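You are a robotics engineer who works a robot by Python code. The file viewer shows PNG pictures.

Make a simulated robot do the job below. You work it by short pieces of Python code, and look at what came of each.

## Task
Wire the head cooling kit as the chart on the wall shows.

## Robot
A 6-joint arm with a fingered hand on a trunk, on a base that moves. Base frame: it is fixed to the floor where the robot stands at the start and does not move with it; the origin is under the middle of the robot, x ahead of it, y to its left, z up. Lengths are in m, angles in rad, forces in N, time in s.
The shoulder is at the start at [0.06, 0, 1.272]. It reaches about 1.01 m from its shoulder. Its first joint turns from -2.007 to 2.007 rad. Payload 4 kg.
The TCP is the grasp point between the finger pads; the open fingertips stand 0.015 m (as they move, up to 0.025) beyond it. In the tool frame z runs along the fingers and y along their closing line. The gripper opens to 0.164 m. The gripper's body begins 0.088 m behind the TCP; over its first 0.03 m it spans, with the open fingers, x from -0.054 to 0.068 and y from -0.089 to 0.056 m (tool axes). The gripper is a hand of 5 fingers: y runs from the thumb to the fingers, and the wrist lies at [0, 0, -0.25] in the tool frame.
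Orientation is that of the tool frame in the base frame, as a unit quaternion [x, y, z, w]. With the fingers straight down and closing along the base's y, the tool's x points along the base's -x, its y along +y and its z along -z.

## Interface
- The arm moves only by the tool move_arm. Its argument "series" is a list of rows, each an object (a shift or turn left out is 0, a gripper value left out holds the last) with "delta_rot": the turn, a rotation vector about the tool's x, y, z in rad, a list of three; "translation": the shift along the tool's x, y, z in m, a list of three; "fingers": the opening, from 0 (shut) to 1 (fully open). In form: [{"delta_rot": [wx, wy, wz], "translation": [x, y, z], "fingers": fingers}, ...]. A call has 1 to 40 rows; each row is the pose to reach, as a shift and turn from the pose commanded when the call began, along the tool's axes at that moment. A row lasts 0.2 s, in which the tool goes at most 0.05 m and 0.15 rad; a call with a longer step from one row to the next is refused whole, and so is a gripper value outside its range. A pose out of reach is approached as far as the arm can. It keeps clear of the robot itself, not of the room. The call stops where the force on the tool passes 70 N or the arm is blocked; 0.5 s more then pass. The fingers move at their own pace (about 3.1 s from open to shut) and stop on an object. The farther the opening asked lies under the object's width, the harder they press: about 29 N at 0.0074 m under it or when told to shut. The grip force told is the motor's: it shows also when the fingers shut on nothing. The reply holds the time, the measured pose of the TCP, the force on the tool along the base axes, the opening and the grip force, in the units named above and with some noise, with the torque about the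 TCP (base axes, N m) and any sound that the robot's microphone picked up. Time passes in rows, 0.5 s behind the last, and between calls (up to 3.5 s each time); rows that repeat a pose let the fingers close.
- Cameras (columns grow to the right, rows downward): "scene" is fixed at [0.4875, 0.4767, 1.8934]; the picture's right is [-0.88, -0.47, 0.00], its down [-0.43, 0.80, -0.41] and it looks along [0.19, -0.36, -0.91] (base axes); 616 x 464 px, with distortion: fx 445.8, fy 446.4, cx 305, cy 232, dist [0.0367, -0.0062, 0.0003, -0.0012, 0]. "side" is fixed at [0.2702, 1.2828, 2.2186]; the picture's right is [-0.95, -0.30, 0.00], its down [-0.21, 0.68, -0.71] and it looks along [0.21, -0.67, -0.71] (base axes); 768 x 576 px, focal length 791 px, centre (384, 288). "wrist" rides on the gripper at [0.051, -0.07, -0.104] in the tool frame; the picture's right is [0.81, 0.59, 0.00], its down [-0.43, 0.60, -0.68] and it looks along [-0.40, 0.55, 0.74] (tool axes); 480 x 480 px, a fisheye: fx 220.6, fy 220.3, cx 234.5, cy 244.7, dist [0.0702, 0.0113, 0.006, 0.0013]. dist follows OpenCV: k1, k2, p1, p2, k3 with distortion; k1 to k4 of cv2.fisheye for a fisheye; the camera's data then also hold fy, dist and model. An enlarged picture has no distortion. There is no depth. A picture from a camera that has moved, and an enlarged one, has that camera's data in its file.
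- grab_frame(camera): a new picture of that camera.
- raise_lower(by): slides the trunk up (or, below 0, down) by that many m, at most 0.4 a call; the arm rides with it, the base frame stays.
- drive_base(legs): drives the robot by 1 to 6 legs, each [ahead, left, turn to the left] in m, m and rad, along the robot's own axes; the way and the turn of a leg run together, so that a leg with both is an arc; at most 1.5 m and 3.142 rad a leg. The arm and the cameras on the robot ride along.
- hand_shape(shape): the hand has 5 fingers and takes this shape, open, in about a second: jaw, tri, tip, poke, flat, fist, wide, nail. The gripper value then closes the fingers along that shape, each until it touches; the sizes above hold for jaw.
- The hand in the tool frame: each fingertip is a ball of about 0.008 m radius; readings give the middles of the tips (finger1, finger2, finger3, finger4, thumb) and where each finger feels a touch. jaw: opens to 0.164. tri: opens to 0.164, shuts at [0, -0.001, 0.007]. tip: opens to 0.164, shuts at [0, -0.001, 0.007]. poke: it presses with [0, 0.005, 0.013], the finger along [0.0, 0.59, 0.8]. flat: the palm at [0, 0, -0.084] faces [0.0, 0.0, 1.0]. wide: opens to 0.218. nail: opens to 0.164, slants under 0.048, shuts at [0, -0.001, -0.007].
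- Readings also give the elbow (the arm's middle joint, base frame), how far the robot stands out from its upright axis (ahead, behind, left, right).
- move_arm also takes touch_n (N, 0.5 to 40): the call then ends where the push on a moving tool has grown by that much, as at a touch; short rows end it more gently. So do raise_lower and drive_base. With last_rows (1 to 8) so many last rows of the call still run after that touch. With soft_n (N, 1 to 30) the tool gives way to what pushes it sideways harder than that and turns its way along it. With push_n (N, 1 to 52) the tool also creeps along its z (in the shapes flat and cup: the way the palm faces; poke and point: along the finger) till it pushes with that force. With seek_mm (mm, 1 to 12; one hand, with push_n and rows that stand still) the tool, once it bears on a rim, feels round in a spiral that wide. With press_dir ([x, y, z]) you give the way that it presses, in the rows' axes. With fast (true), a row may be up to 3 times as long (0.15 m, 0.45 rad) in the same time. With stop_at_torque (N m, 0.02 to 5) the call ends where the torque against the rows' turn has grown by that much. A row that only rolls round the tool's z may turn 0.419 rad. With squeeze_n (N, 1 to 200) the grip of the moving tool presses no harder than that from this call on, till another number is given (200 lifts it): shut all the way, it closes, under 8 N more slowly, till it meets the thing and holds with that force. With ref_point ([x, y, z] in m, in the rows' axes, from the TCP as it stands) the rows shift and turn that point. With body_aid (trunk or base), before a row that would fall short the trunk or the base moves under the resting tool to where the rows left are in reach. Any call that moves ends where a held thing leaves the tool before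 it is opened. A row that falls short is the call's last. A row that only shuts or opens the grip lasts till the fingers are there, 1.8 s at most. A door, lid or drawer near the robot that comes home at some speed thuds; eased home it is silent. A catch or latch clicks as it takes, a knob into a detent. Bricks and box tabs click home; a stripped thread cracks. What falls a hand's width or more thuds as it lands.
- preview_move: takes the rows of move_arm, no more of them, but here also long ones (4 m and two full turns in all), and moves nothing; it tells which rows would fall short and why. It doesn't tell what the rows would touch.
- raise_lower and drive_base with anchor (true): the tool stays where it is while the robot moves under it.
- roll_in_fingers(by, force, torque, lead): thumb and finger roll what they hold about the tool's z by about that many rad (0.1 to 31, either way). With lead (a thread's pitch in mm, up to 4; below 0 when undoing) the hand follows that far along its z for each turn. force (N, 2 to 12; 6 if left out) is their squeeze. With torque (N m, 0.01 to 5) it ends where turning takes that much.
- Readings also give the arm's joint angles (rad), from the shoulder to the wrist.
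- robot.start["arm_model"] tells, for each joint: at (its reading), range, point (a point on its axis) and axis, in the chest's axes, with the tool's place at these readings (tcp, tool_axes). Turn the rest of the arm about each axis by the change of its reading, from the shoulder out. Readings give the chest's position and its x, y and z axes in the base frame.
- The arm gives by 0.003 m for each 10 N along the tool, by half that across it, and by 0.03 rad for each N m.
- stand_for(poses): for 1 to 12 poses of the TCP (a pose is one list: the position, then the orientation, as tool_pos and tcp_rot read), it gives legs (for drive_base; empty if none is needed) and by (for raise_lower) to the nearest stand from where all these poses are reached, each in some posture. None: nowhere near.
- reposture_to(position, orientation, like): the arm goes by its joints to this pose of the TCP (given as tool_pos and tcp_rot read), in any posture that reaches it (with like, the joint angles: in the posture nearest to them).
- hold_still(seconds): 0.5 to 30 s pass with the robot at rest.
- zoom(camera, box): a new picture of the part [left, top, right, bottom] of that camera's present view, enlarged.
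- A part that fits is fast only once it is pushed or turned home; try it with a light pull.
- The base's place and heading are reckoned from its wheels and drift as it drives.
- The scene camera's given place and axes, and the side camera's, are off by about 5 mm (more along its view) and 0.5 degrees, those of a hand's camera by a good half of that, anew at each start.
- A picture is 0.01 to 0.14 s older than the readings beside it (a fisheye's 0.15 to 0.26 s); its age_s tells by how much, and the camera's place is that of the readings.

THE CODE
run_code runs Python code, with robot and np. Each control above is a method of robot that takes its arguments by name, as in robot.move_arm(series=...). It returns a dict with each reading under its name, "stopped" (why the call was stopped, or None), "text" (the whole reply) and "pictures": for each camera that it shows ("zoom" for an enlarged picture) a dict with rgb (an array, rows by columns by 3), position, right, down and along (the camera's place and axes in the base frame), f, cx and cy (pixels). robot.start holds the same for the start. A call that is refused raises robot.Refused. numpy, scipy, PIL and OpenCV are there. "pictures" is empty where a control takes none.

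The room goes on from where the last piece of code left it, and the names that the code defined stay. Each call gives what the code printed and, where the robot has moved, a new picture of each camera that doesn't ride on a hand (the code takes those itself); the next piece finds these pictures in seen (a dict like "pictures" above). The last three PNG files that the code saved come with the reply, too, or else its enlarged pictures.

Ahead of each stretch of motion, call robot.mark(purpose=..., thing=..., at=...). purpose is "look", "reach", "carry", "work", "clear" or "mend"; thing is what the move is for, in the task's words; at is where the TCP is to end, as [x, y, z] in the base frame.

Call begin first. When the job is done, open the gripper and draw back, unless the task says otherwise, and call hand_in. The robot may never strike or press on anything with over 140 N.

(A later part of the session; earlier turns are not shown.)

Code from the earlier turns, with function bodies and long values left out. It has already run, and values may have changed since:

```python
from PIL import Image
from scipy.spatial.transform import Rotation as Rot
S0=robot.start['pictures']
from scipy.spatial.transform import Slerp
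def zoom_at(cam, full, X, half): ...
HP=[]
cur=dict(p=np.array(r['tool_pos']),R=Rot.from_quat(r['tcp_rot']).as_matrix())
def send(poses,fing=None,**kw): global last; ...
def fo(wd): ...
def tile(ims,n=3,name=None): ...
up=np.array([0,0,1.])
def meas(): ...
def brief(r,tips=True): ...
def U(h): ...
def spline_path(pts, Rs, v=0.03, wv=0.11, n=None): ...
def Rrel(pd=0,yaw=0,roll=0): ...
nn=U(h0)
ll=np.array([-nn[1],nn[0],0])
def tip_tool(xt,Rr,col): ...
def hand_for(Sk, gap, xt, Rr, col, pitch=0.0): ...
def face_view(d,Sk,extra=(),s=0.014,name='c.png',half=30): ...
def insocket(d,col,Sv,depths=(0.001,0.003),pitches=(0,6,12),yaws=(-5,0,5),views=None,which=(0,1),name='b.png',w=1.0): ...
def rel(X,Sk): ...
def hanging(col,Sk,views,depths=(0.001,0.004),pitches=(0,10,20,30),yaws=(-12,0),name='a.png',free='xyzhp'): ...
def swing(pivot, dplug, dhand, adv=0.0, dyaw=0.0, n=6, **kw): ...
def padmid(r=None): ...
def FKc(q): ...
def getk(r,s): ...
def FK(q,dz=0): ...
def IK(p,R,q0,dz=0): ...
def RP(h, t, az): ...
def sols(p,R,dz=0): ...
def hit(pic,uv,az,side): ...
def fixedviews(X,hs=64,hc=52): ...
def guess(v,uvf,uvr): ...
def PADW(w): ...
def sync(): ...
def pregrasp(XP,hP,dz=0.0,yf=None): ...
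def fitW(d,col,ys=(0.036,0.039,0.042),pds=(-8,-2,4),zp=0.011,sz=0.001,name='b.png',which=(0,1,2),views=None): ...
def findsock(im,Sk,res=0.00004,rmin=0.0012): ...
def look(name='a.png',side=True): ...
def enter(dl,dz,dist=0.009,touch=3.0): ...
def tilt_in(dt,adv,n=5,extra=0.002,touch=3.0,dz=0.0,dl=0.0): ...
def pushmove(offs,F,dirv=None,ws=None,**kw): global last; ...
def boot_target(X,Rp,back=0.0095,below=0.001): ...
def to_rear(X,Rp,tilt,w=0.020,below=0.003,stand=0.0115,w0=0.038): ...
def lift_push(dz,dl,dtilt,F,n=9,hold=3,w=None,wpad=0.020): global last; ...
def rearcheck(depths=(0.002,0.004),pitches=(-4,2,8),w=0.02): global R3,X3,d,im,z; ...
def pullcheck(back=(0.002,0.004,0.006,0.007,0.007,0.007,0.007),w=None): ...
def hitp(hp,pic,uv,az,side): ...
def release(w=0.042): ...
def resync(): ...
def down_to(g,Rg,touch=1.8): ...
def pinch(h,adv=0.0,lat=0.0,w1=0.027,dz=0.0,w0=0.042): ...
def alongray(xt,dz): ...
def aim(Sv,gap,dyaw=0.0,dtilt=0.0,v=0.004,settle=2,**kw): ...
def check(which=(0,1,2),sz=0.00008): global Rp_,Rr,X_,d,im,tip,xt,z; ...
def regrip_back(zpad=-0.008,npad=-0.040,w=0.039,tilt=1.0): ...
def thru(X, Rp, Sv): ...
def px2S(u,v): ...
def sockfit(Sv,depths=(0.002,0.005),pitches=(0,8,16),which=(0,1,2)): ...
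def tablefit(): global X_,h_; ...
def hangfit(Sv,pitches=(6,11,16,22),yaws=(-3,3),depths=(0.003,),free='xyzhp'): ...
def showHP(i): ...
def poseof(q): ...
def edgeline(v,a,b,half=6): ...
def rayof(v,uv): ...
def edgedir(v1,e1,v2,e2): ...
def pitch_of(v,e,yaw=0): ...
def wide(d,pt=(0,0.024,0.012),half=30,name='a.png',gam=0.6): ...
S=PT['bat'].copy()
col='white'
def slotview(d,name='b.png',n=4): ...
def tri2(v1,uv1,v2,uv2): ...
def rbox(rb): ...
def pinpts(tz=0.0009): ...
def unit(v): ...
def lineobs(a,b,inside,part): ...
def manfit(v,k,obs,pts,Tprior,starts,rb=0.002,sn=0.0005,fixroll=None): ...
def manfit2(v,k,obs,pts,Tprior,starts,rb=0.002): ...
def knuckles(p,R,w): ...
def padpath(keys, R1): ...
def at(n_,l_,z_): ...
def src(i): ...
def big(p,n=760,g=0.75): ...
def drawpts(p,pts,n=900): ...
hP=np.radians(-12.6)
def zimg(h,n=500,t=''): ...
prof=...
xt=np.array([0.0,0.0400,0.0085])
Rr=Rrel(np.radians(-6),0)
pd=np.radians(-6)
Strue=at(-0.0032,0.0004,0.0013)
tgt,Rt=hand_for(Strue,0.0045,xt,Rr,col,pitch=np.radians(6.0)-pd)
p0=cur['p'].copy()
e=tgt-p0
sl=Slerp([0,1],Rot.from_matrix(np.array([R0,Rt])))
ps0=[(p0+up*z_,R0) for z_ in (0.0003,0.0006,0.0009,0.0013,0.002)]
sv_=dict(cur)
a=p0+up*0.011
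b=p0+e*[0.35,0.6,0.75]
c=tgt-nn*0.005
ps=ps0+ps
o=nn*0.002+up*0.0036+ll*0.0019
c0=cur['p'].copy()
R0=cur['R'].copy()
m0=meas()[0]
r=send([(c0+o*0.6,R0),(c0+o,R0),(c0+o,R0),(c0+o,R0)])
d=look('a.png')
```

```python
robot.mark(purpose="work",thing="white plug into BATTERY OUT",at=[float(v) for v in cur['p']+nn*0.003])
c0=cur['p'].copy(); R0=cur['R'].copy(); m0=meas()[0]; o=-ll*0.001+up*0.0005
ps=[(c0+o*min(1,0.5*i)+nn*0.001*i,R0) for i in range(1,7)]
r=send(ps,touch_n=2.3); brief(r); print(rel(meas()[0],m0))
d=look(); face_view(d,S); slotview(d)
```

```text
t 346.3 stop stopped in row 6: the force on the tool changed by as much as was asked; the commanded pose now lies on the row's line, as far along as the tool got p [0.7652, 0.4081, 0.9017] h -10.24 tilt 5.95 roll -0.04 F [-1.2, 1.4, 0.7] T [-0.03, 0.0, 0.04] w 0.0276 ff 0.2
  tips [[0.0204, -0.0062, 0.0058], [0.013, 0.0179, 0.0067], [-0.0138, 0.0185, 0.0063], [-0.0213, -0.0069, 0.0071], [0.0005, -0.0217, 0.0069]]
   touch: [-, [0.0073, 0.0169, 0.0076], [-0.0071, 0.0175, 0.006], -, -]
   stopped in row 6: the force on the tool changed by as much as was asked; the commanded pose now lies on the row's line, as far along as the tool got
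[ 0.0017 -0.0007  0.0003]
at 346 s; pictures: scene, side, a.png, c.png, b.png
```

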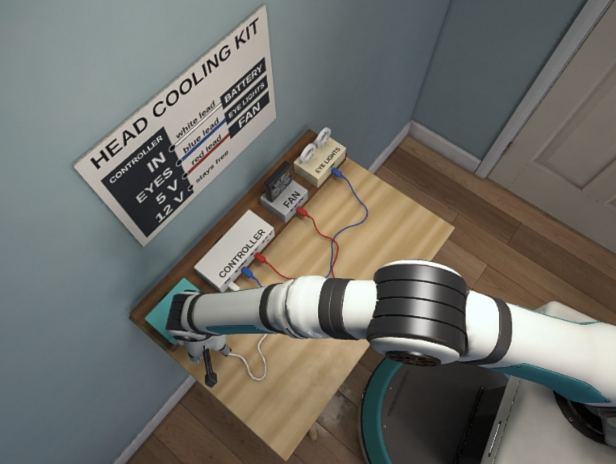

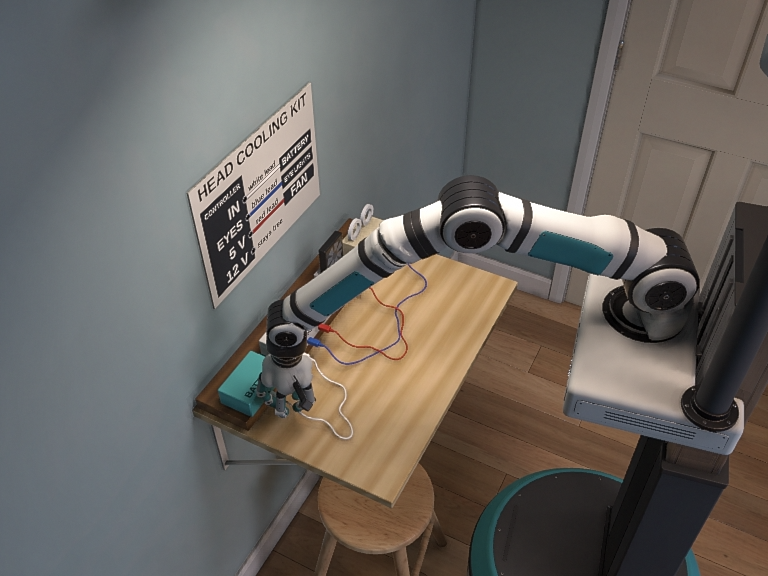

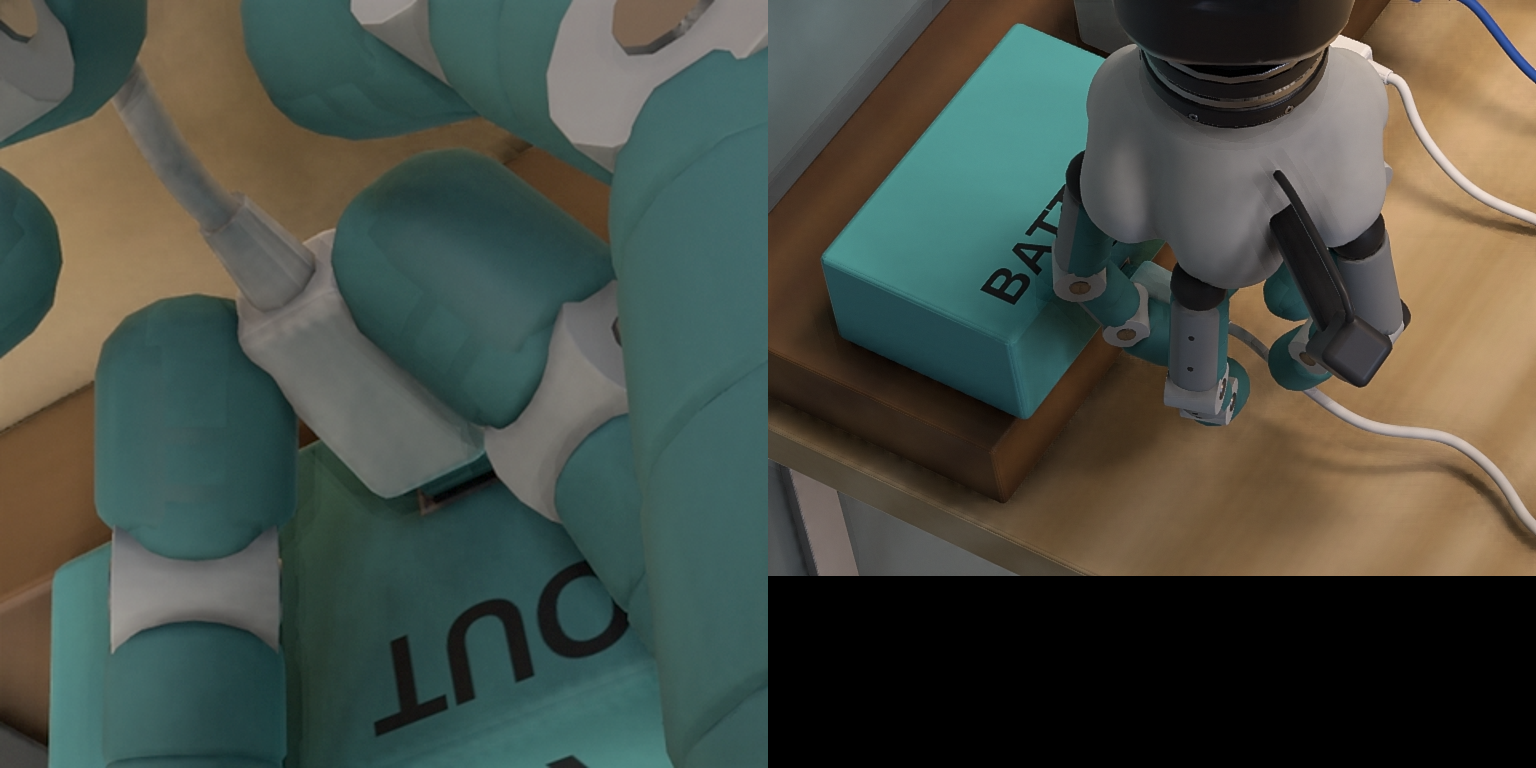

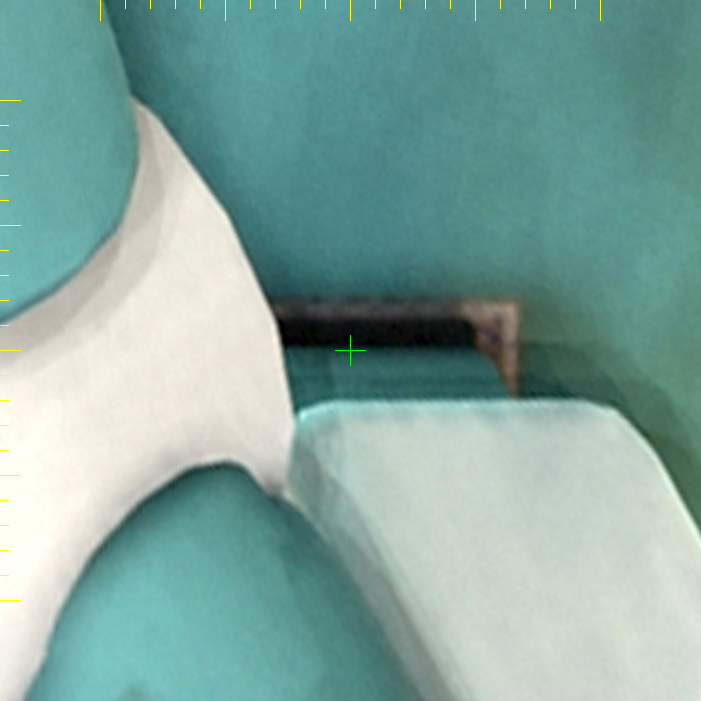

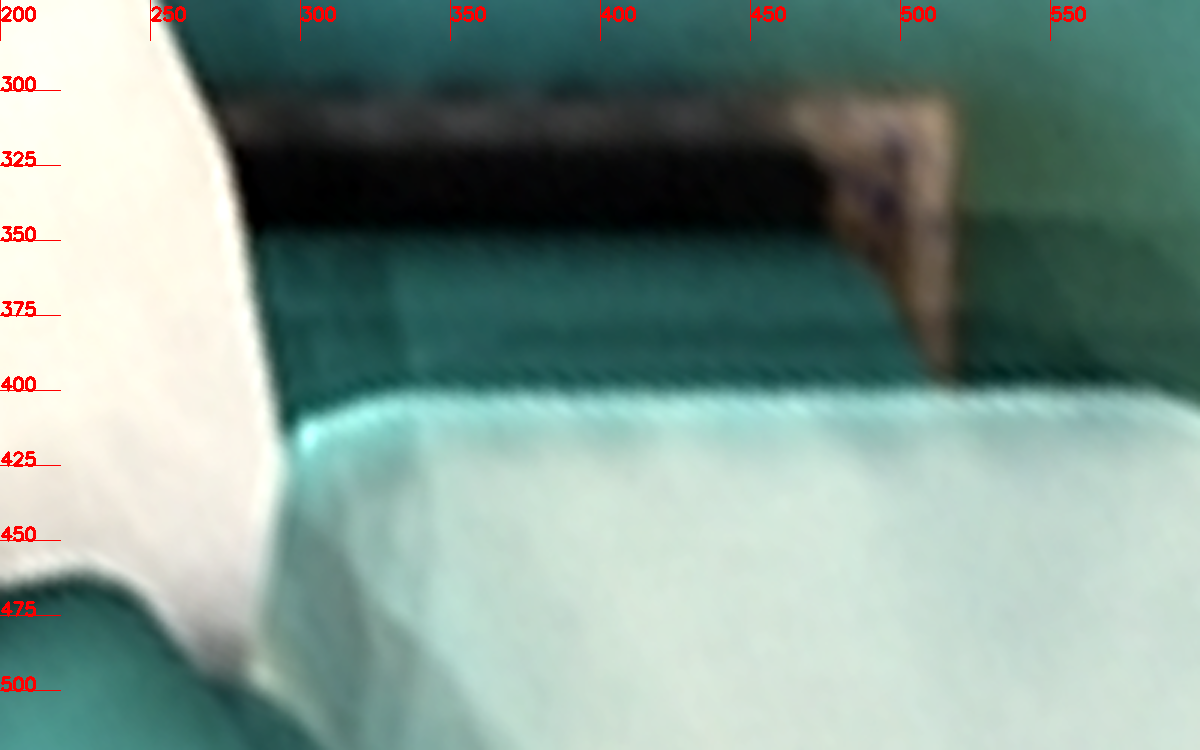

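```python
robot.mark(purpose="work",thing="white plug into BATTERY OUT",at=[float(v) for v in meas()[0]+nn*0.003+up*0.001])
r=lift_push(0.003,0.0,np.radians(9.7),3.5,wpad=0.027); brief(r); print('pad',rel(padmid(),S))
d=look(); face_view(d,S)
xt,Rr,X,Rp=fitW(d,col,ys=(0.033,0.035,0.037),pds=(6,11,16),zp=0.0105,name=None)
tile([zimg(HP[i],t=str(i)) for i in (107,len(HP)-1,122)],3,'b.png');
```

```text
t 349.0 stop None p [0.7661, 0.4079, 0.9007] h -10.15 tilt 15.42 roll -0.02 F [-3.7, -0.2, -0.4] T [0.02, 0.03, 0.02] w 0.0269 ff 0.0
  tips [[0.0204, -0.0062, 0.0058], [0.0131, 0.0179, 0.0068], [-0.0127, 0.0177, 0.0062], [-0.0213, -0.0069, 0.0071], [0.0005, -0.0217, 0.0069]]
   mean force: [-3.13, 0.57, -0.35]
   touch: [-, [0.0069, 0.0183, 0.0068], [-0.0065, 0.017, 0.0055], -, -]
pad [-0.0299  0.0016  0.0037]
 score 20.8 in tool [0.0015 0.0358 0.0131] yaw 0.6 pitch down 11.7 | world hpr [-9.7  3.8  0. ] tip [-0.0045  0.0021  0.003 ]
 score 20.8 in tool [0.0015 0.0355 0.0129] yaw 0.3 pitch down 12.2 | world hpr [-10.    3.4   0. ] tip [-0.0049  0.0021  0.0031]
 score 23.6 in tool [0.001  0.036  0.0141] yaw 0.0 pitch down 13.0 | world hpr [-10.3   2.5   0.1] tip [-0.004   0.0015  0.0019]
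at 351 s; pictures: scene, side, a.png, c.png, b.png
```

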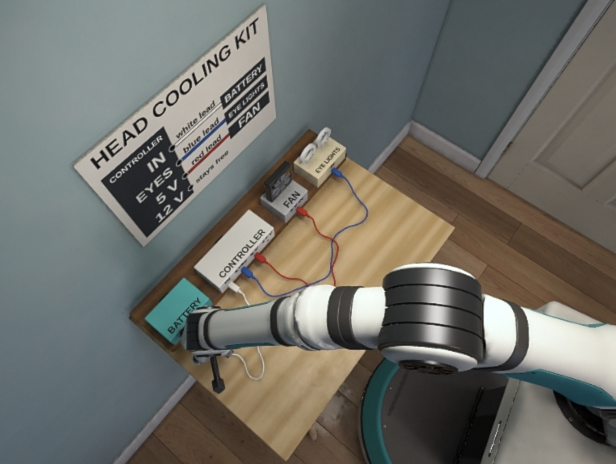

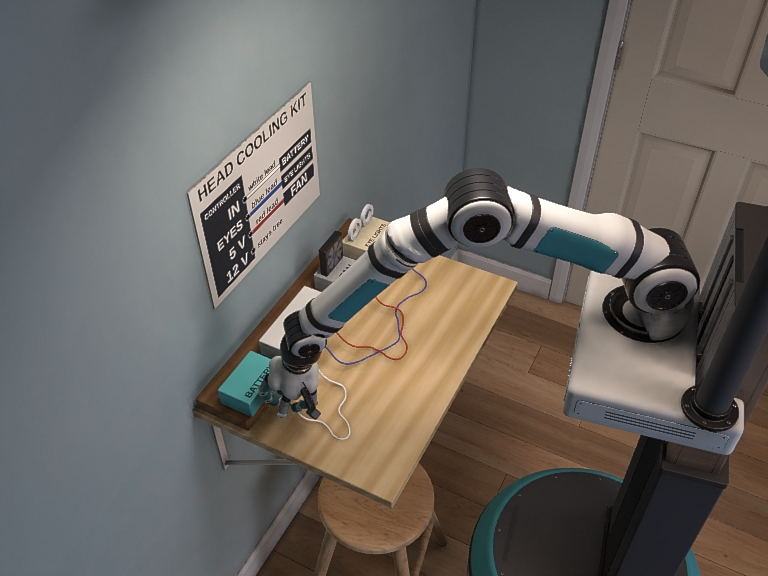

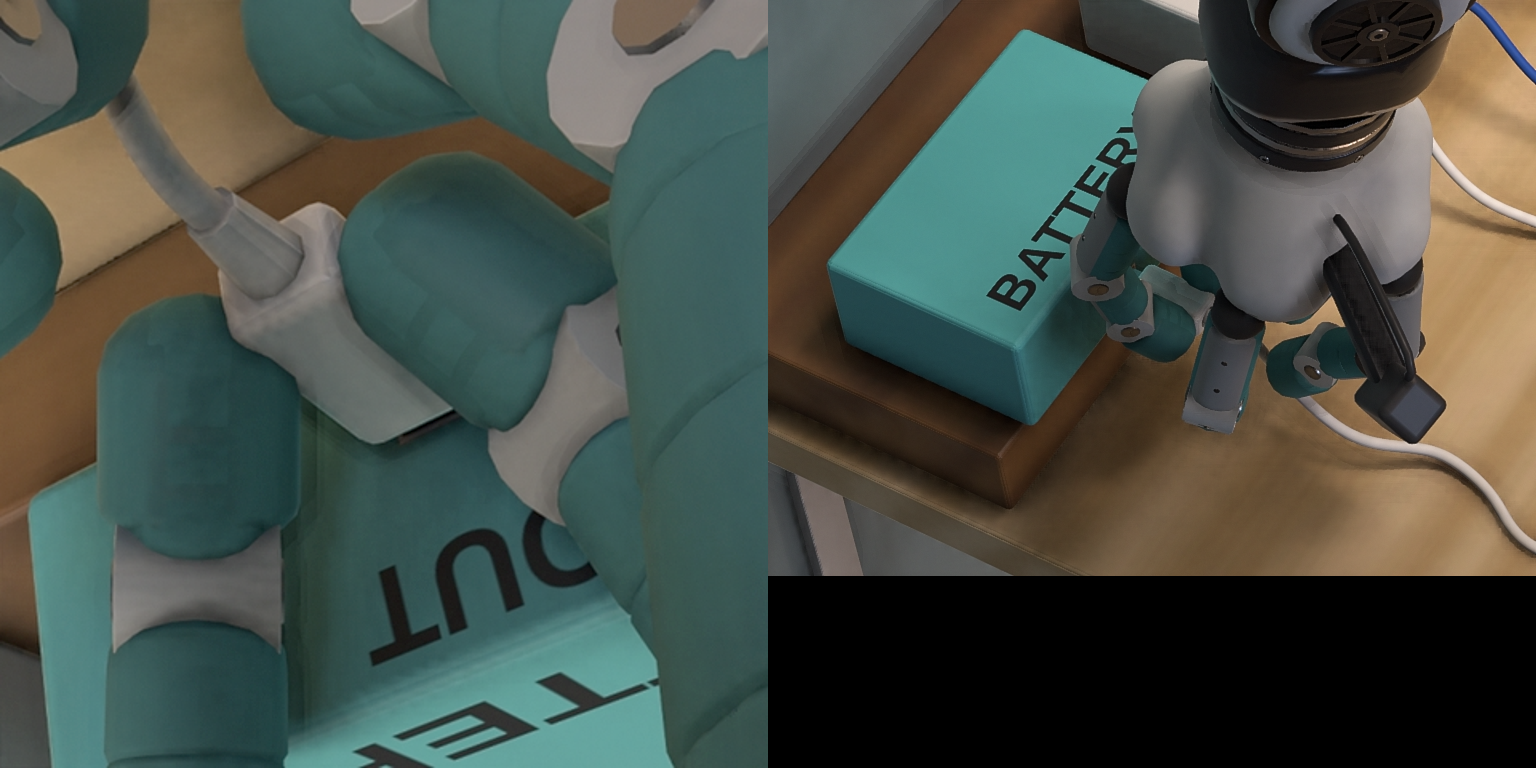

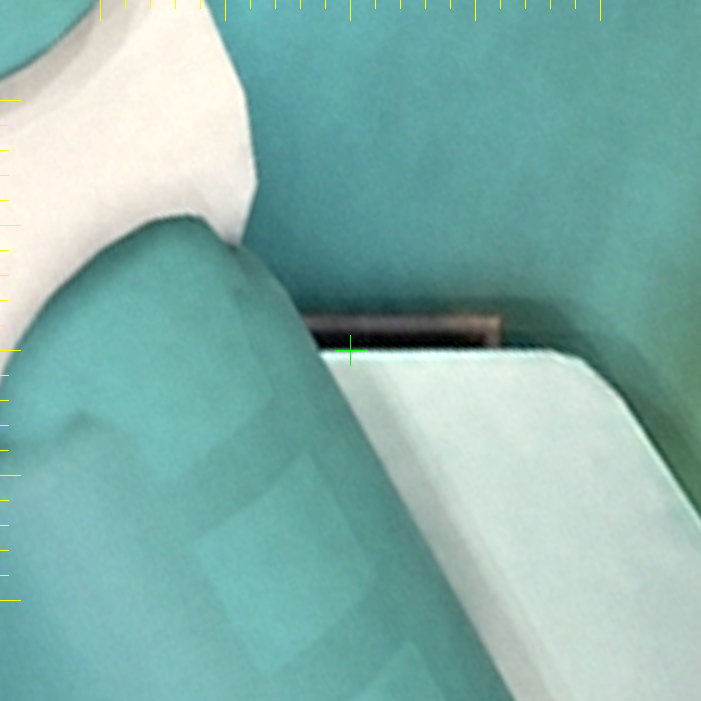

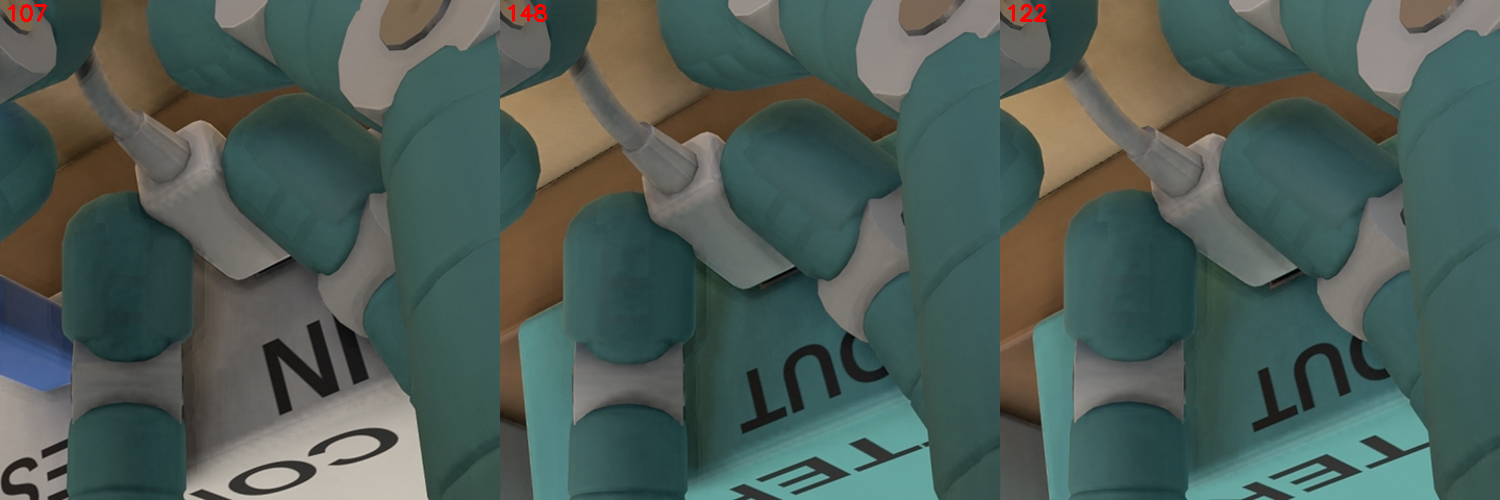

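```python
robot.mark(purpose="work",thing="white plug into BATTERY OUT",at=[float(v) for v in meas()[0]+nn*0.002])
c0=cur['p'].copy(); R0=cur['R'].copy(); m0=meas()[0]
r=send([(c0+nn*a,R0) for a in (0.0008,0.0016,0.0023,0.0023,0.0023)]); brief(r); print(rel(meas()[0],m0),'pad',rel(padmid(),S))
d=look(); face_view(d,S)
xt,Rr,X,Rp=fitW(d,col,ys=(0.032,0.034,0.036),pds=(8,12,16),zp=0.0108,name=None)
tile([zimg(HP[i],t=str(i)) for i in (107,len(HP)-1,148)],3,'b.png');
```

```text
t 352.5 stop None p [0.7687, 0.4062, 0.9009] h -10.17 tilt 15.25 roll 0.13 F [-5.6, 2.4, 0.7] T [0.01, 0.04, 0.04] w 0.0267 ff 0.1
  tips [[0.0204, -0.0062, 0.0058], [0.0131, 0.0158, 0.0069], [-0.0129, 0.0159, 0.0069], [-0.0213, -0.0069, 0.0071], [0.0005, -0.0217, 0.0069]]
   mean force: [-5.2, 1.03, -0.54]
   touch: [-, [0.0066, 0.0155, 0.0072], [-0.0066, 0.0159, 0.006], -, -]
[ 0.0029 -0.0012  0.0002] pad [-0.0288  0.0003  0.0029]
 score 24.1 in tool [0.0026 0.0333 0.0113] yaw 1.7 pitch down 9.8 | world hpr [-8.5  5.6  0.2] tip [-0.0037  0.0032  0.0045]
 score 24.2 in tool [0.0023 0.0335 0.0122] yaw 1.2 pitch down 11.3 | world hpr [-9.   4.1 -0.1] tip [-0.0033  0.0028  0.0035]
 score 24.3 in tool [0.0023 0.0335 0.0122] yaw 1.2 pitch down 11.2 | world hpr [-9.   4.1 -0. ] tip [-0.0033  0.0028  0.0035]
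at 353 s; pictures: scene, side, a.png, c.png, b.png
```

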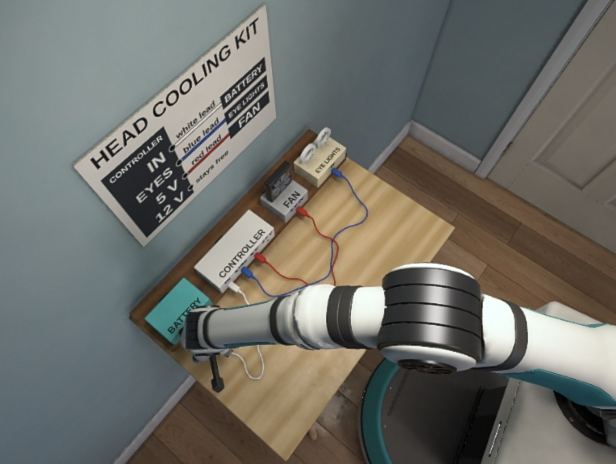

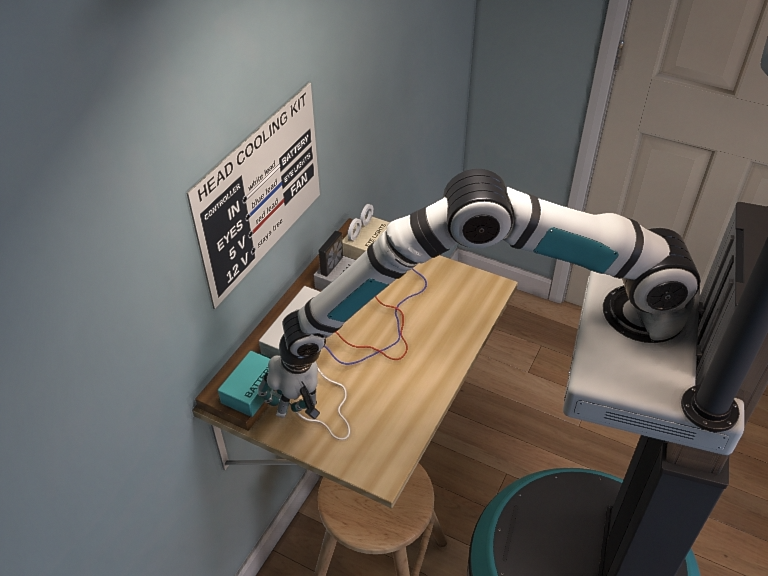

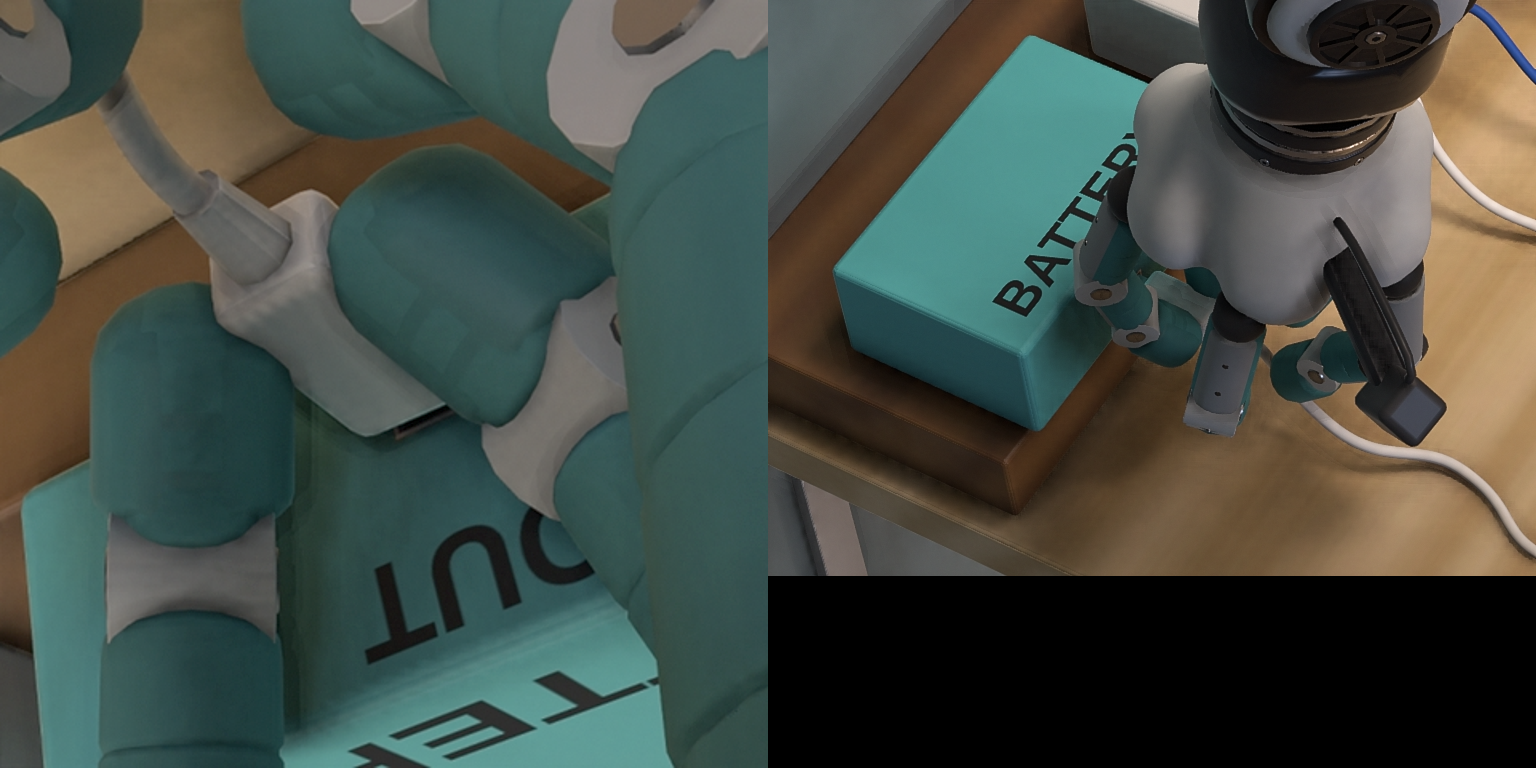

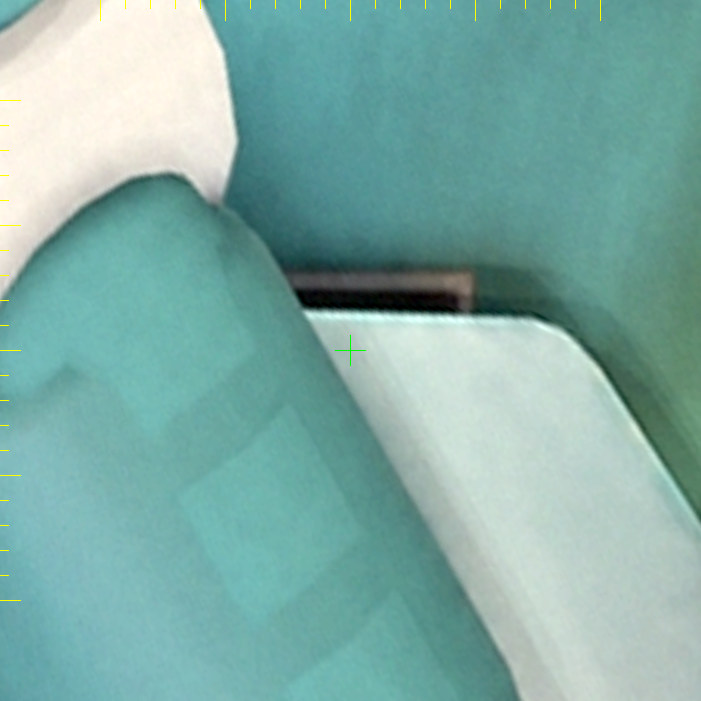

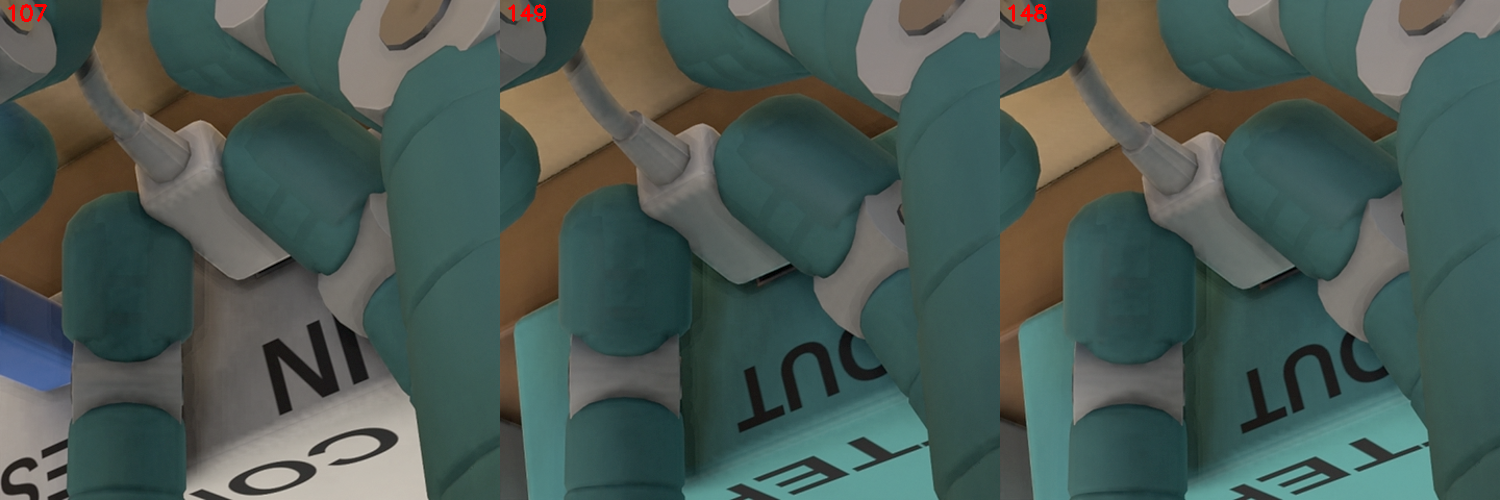

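```python
robot.mark(purpose='work',thing='white plug into BATTERY OUT slot (firm grip)',at=[float(v) for v in meas()[0]+nn*0.001])
p0=cur['p'].copy(); R0=cur['R'].copy(); m0=meas()[0]
ps=[(p0+nn*a,R0) for a in (0.0004,0.0008,0.0008,0.0008,0.0008)]
r=send(ps,fing=[0,0,0,0,0],squeeze_n=22); brief(r); print(rel(meas()[0],m0),'pads',rel(padmid(),S))
d=look('a.png'); z,im=face_view(d,S)
tile([zimg(HP[i],t=str(i)) for i in (108,len(HP)-1,109)],3,'b.png');
```

```text
t 354.7 stop None p [0.7683, 0.4061, 0.9005] h -10.14 tilt 15.35 roll -0.1 F [-8.2, 2.8, 0.5] T [-0.04, 0.01, -0.02] w 0.0122 ff 22.0
  tips [[0.0069, -0.0017, 0.0074], [0.0104, 0.0071, 0.0026], [-0.0112, 0.0069, 0.0018], [-0.0073, -0.0032, 0.0073], [0.0008, -0.0074, 0.0026]]
   mean force: [-6.59, 1.6, 0.48]
[-0.0004 -0.0002 -0.0004] pads [-0.0389 -0.0004  0.0047]
at 355 s; pictures: scene, side, a.png, c.png, b.png
```

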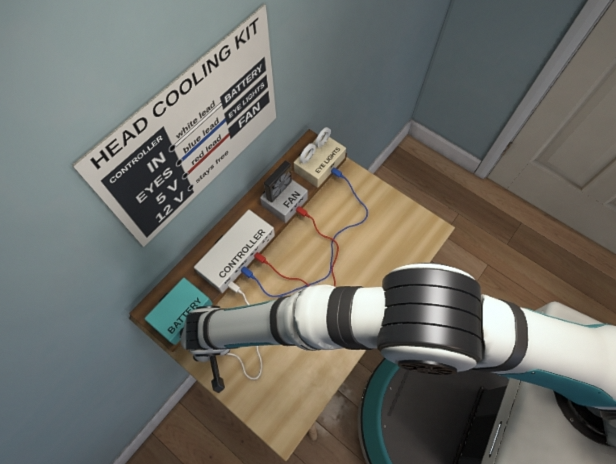

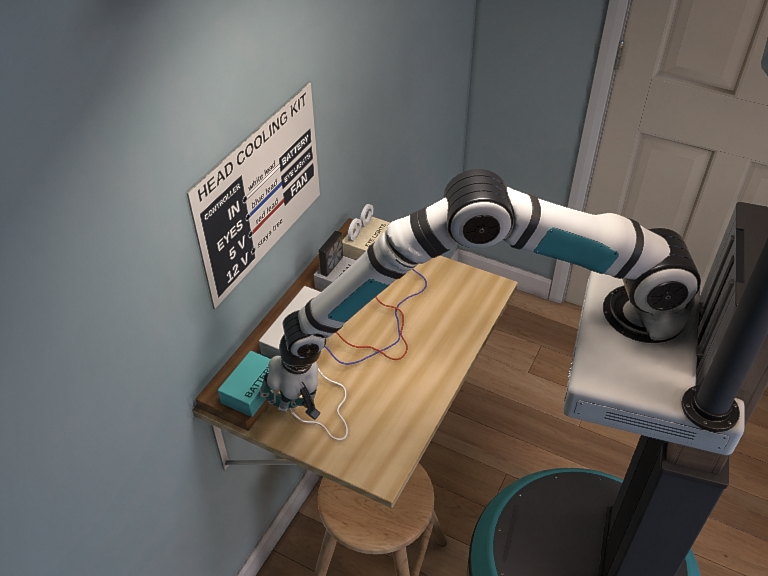

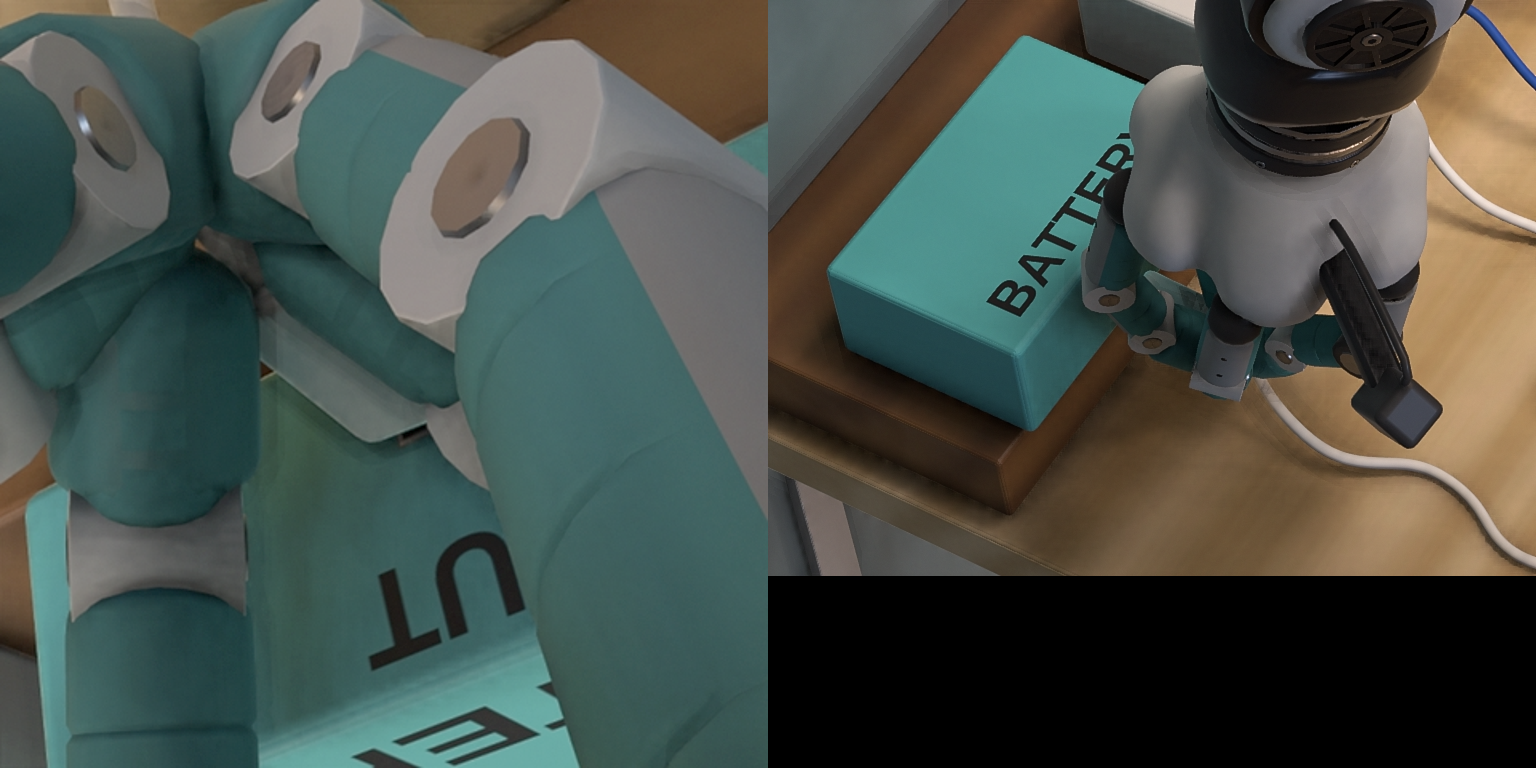

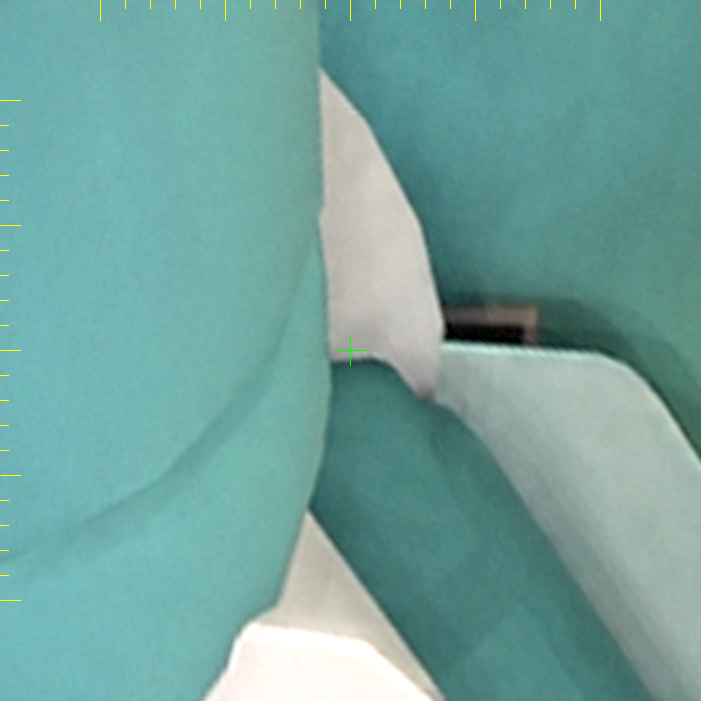

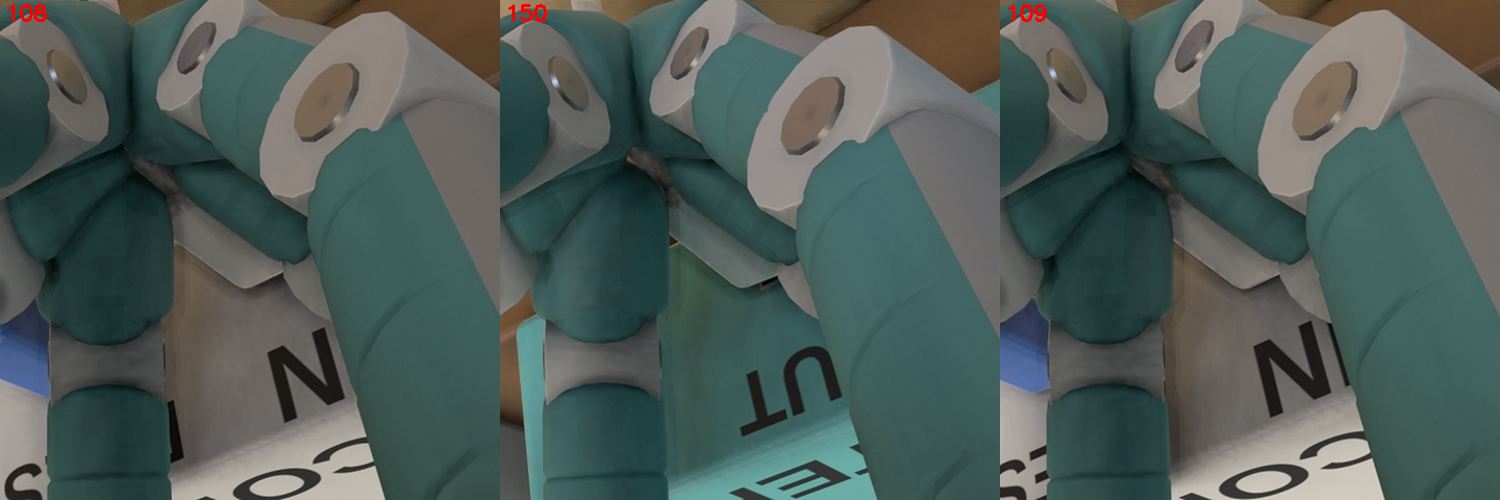

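```python
robot.mark(purpose='work',thing='white plug into BATTERY OUT slot (press home)',at=[float(v) for v in meas()[0]+nn*0.005])
m0=meas()[0]
r=pushmove([up*0.0003]+[up*0.0006]*8,14.0); brief(r); print(rel(meas()[0],m0),'pads',rel(padmid(),S))
d=look('a.png'); z,im=face_view(d,S)
zs=zoom_at('side',S0['side'],S-nn*0.015,64); Image.fromarray(big(zs,1100)).save('b.png')
```

```text
t 356.7 stop None p [0.77, 0.4039, 0.9013] h -10.11 tilt 15.2 roll -0.28 F [-13.1, 2.2, -0.6] T [-0.01, 0.08, 0.02] w 0.0121 ff 22.5
  tips [[0.0074, -0.0022, 0.0075], [0.0108, 0.0068, 0.0031], [-0.0096, 0.0052, 0.0025], [-0.0073, -0.0032, 0.0073], [0.0008, -0.0074, 0.0026]]
   mean force: [-13.38, 2.72, 0.14]
[ 0.0021 -0.0019  0.0008] pads [-0.0377 -0.0013  0.0047]
at 357 s; pictures: scene, side, a.png, c.png, b.png
```

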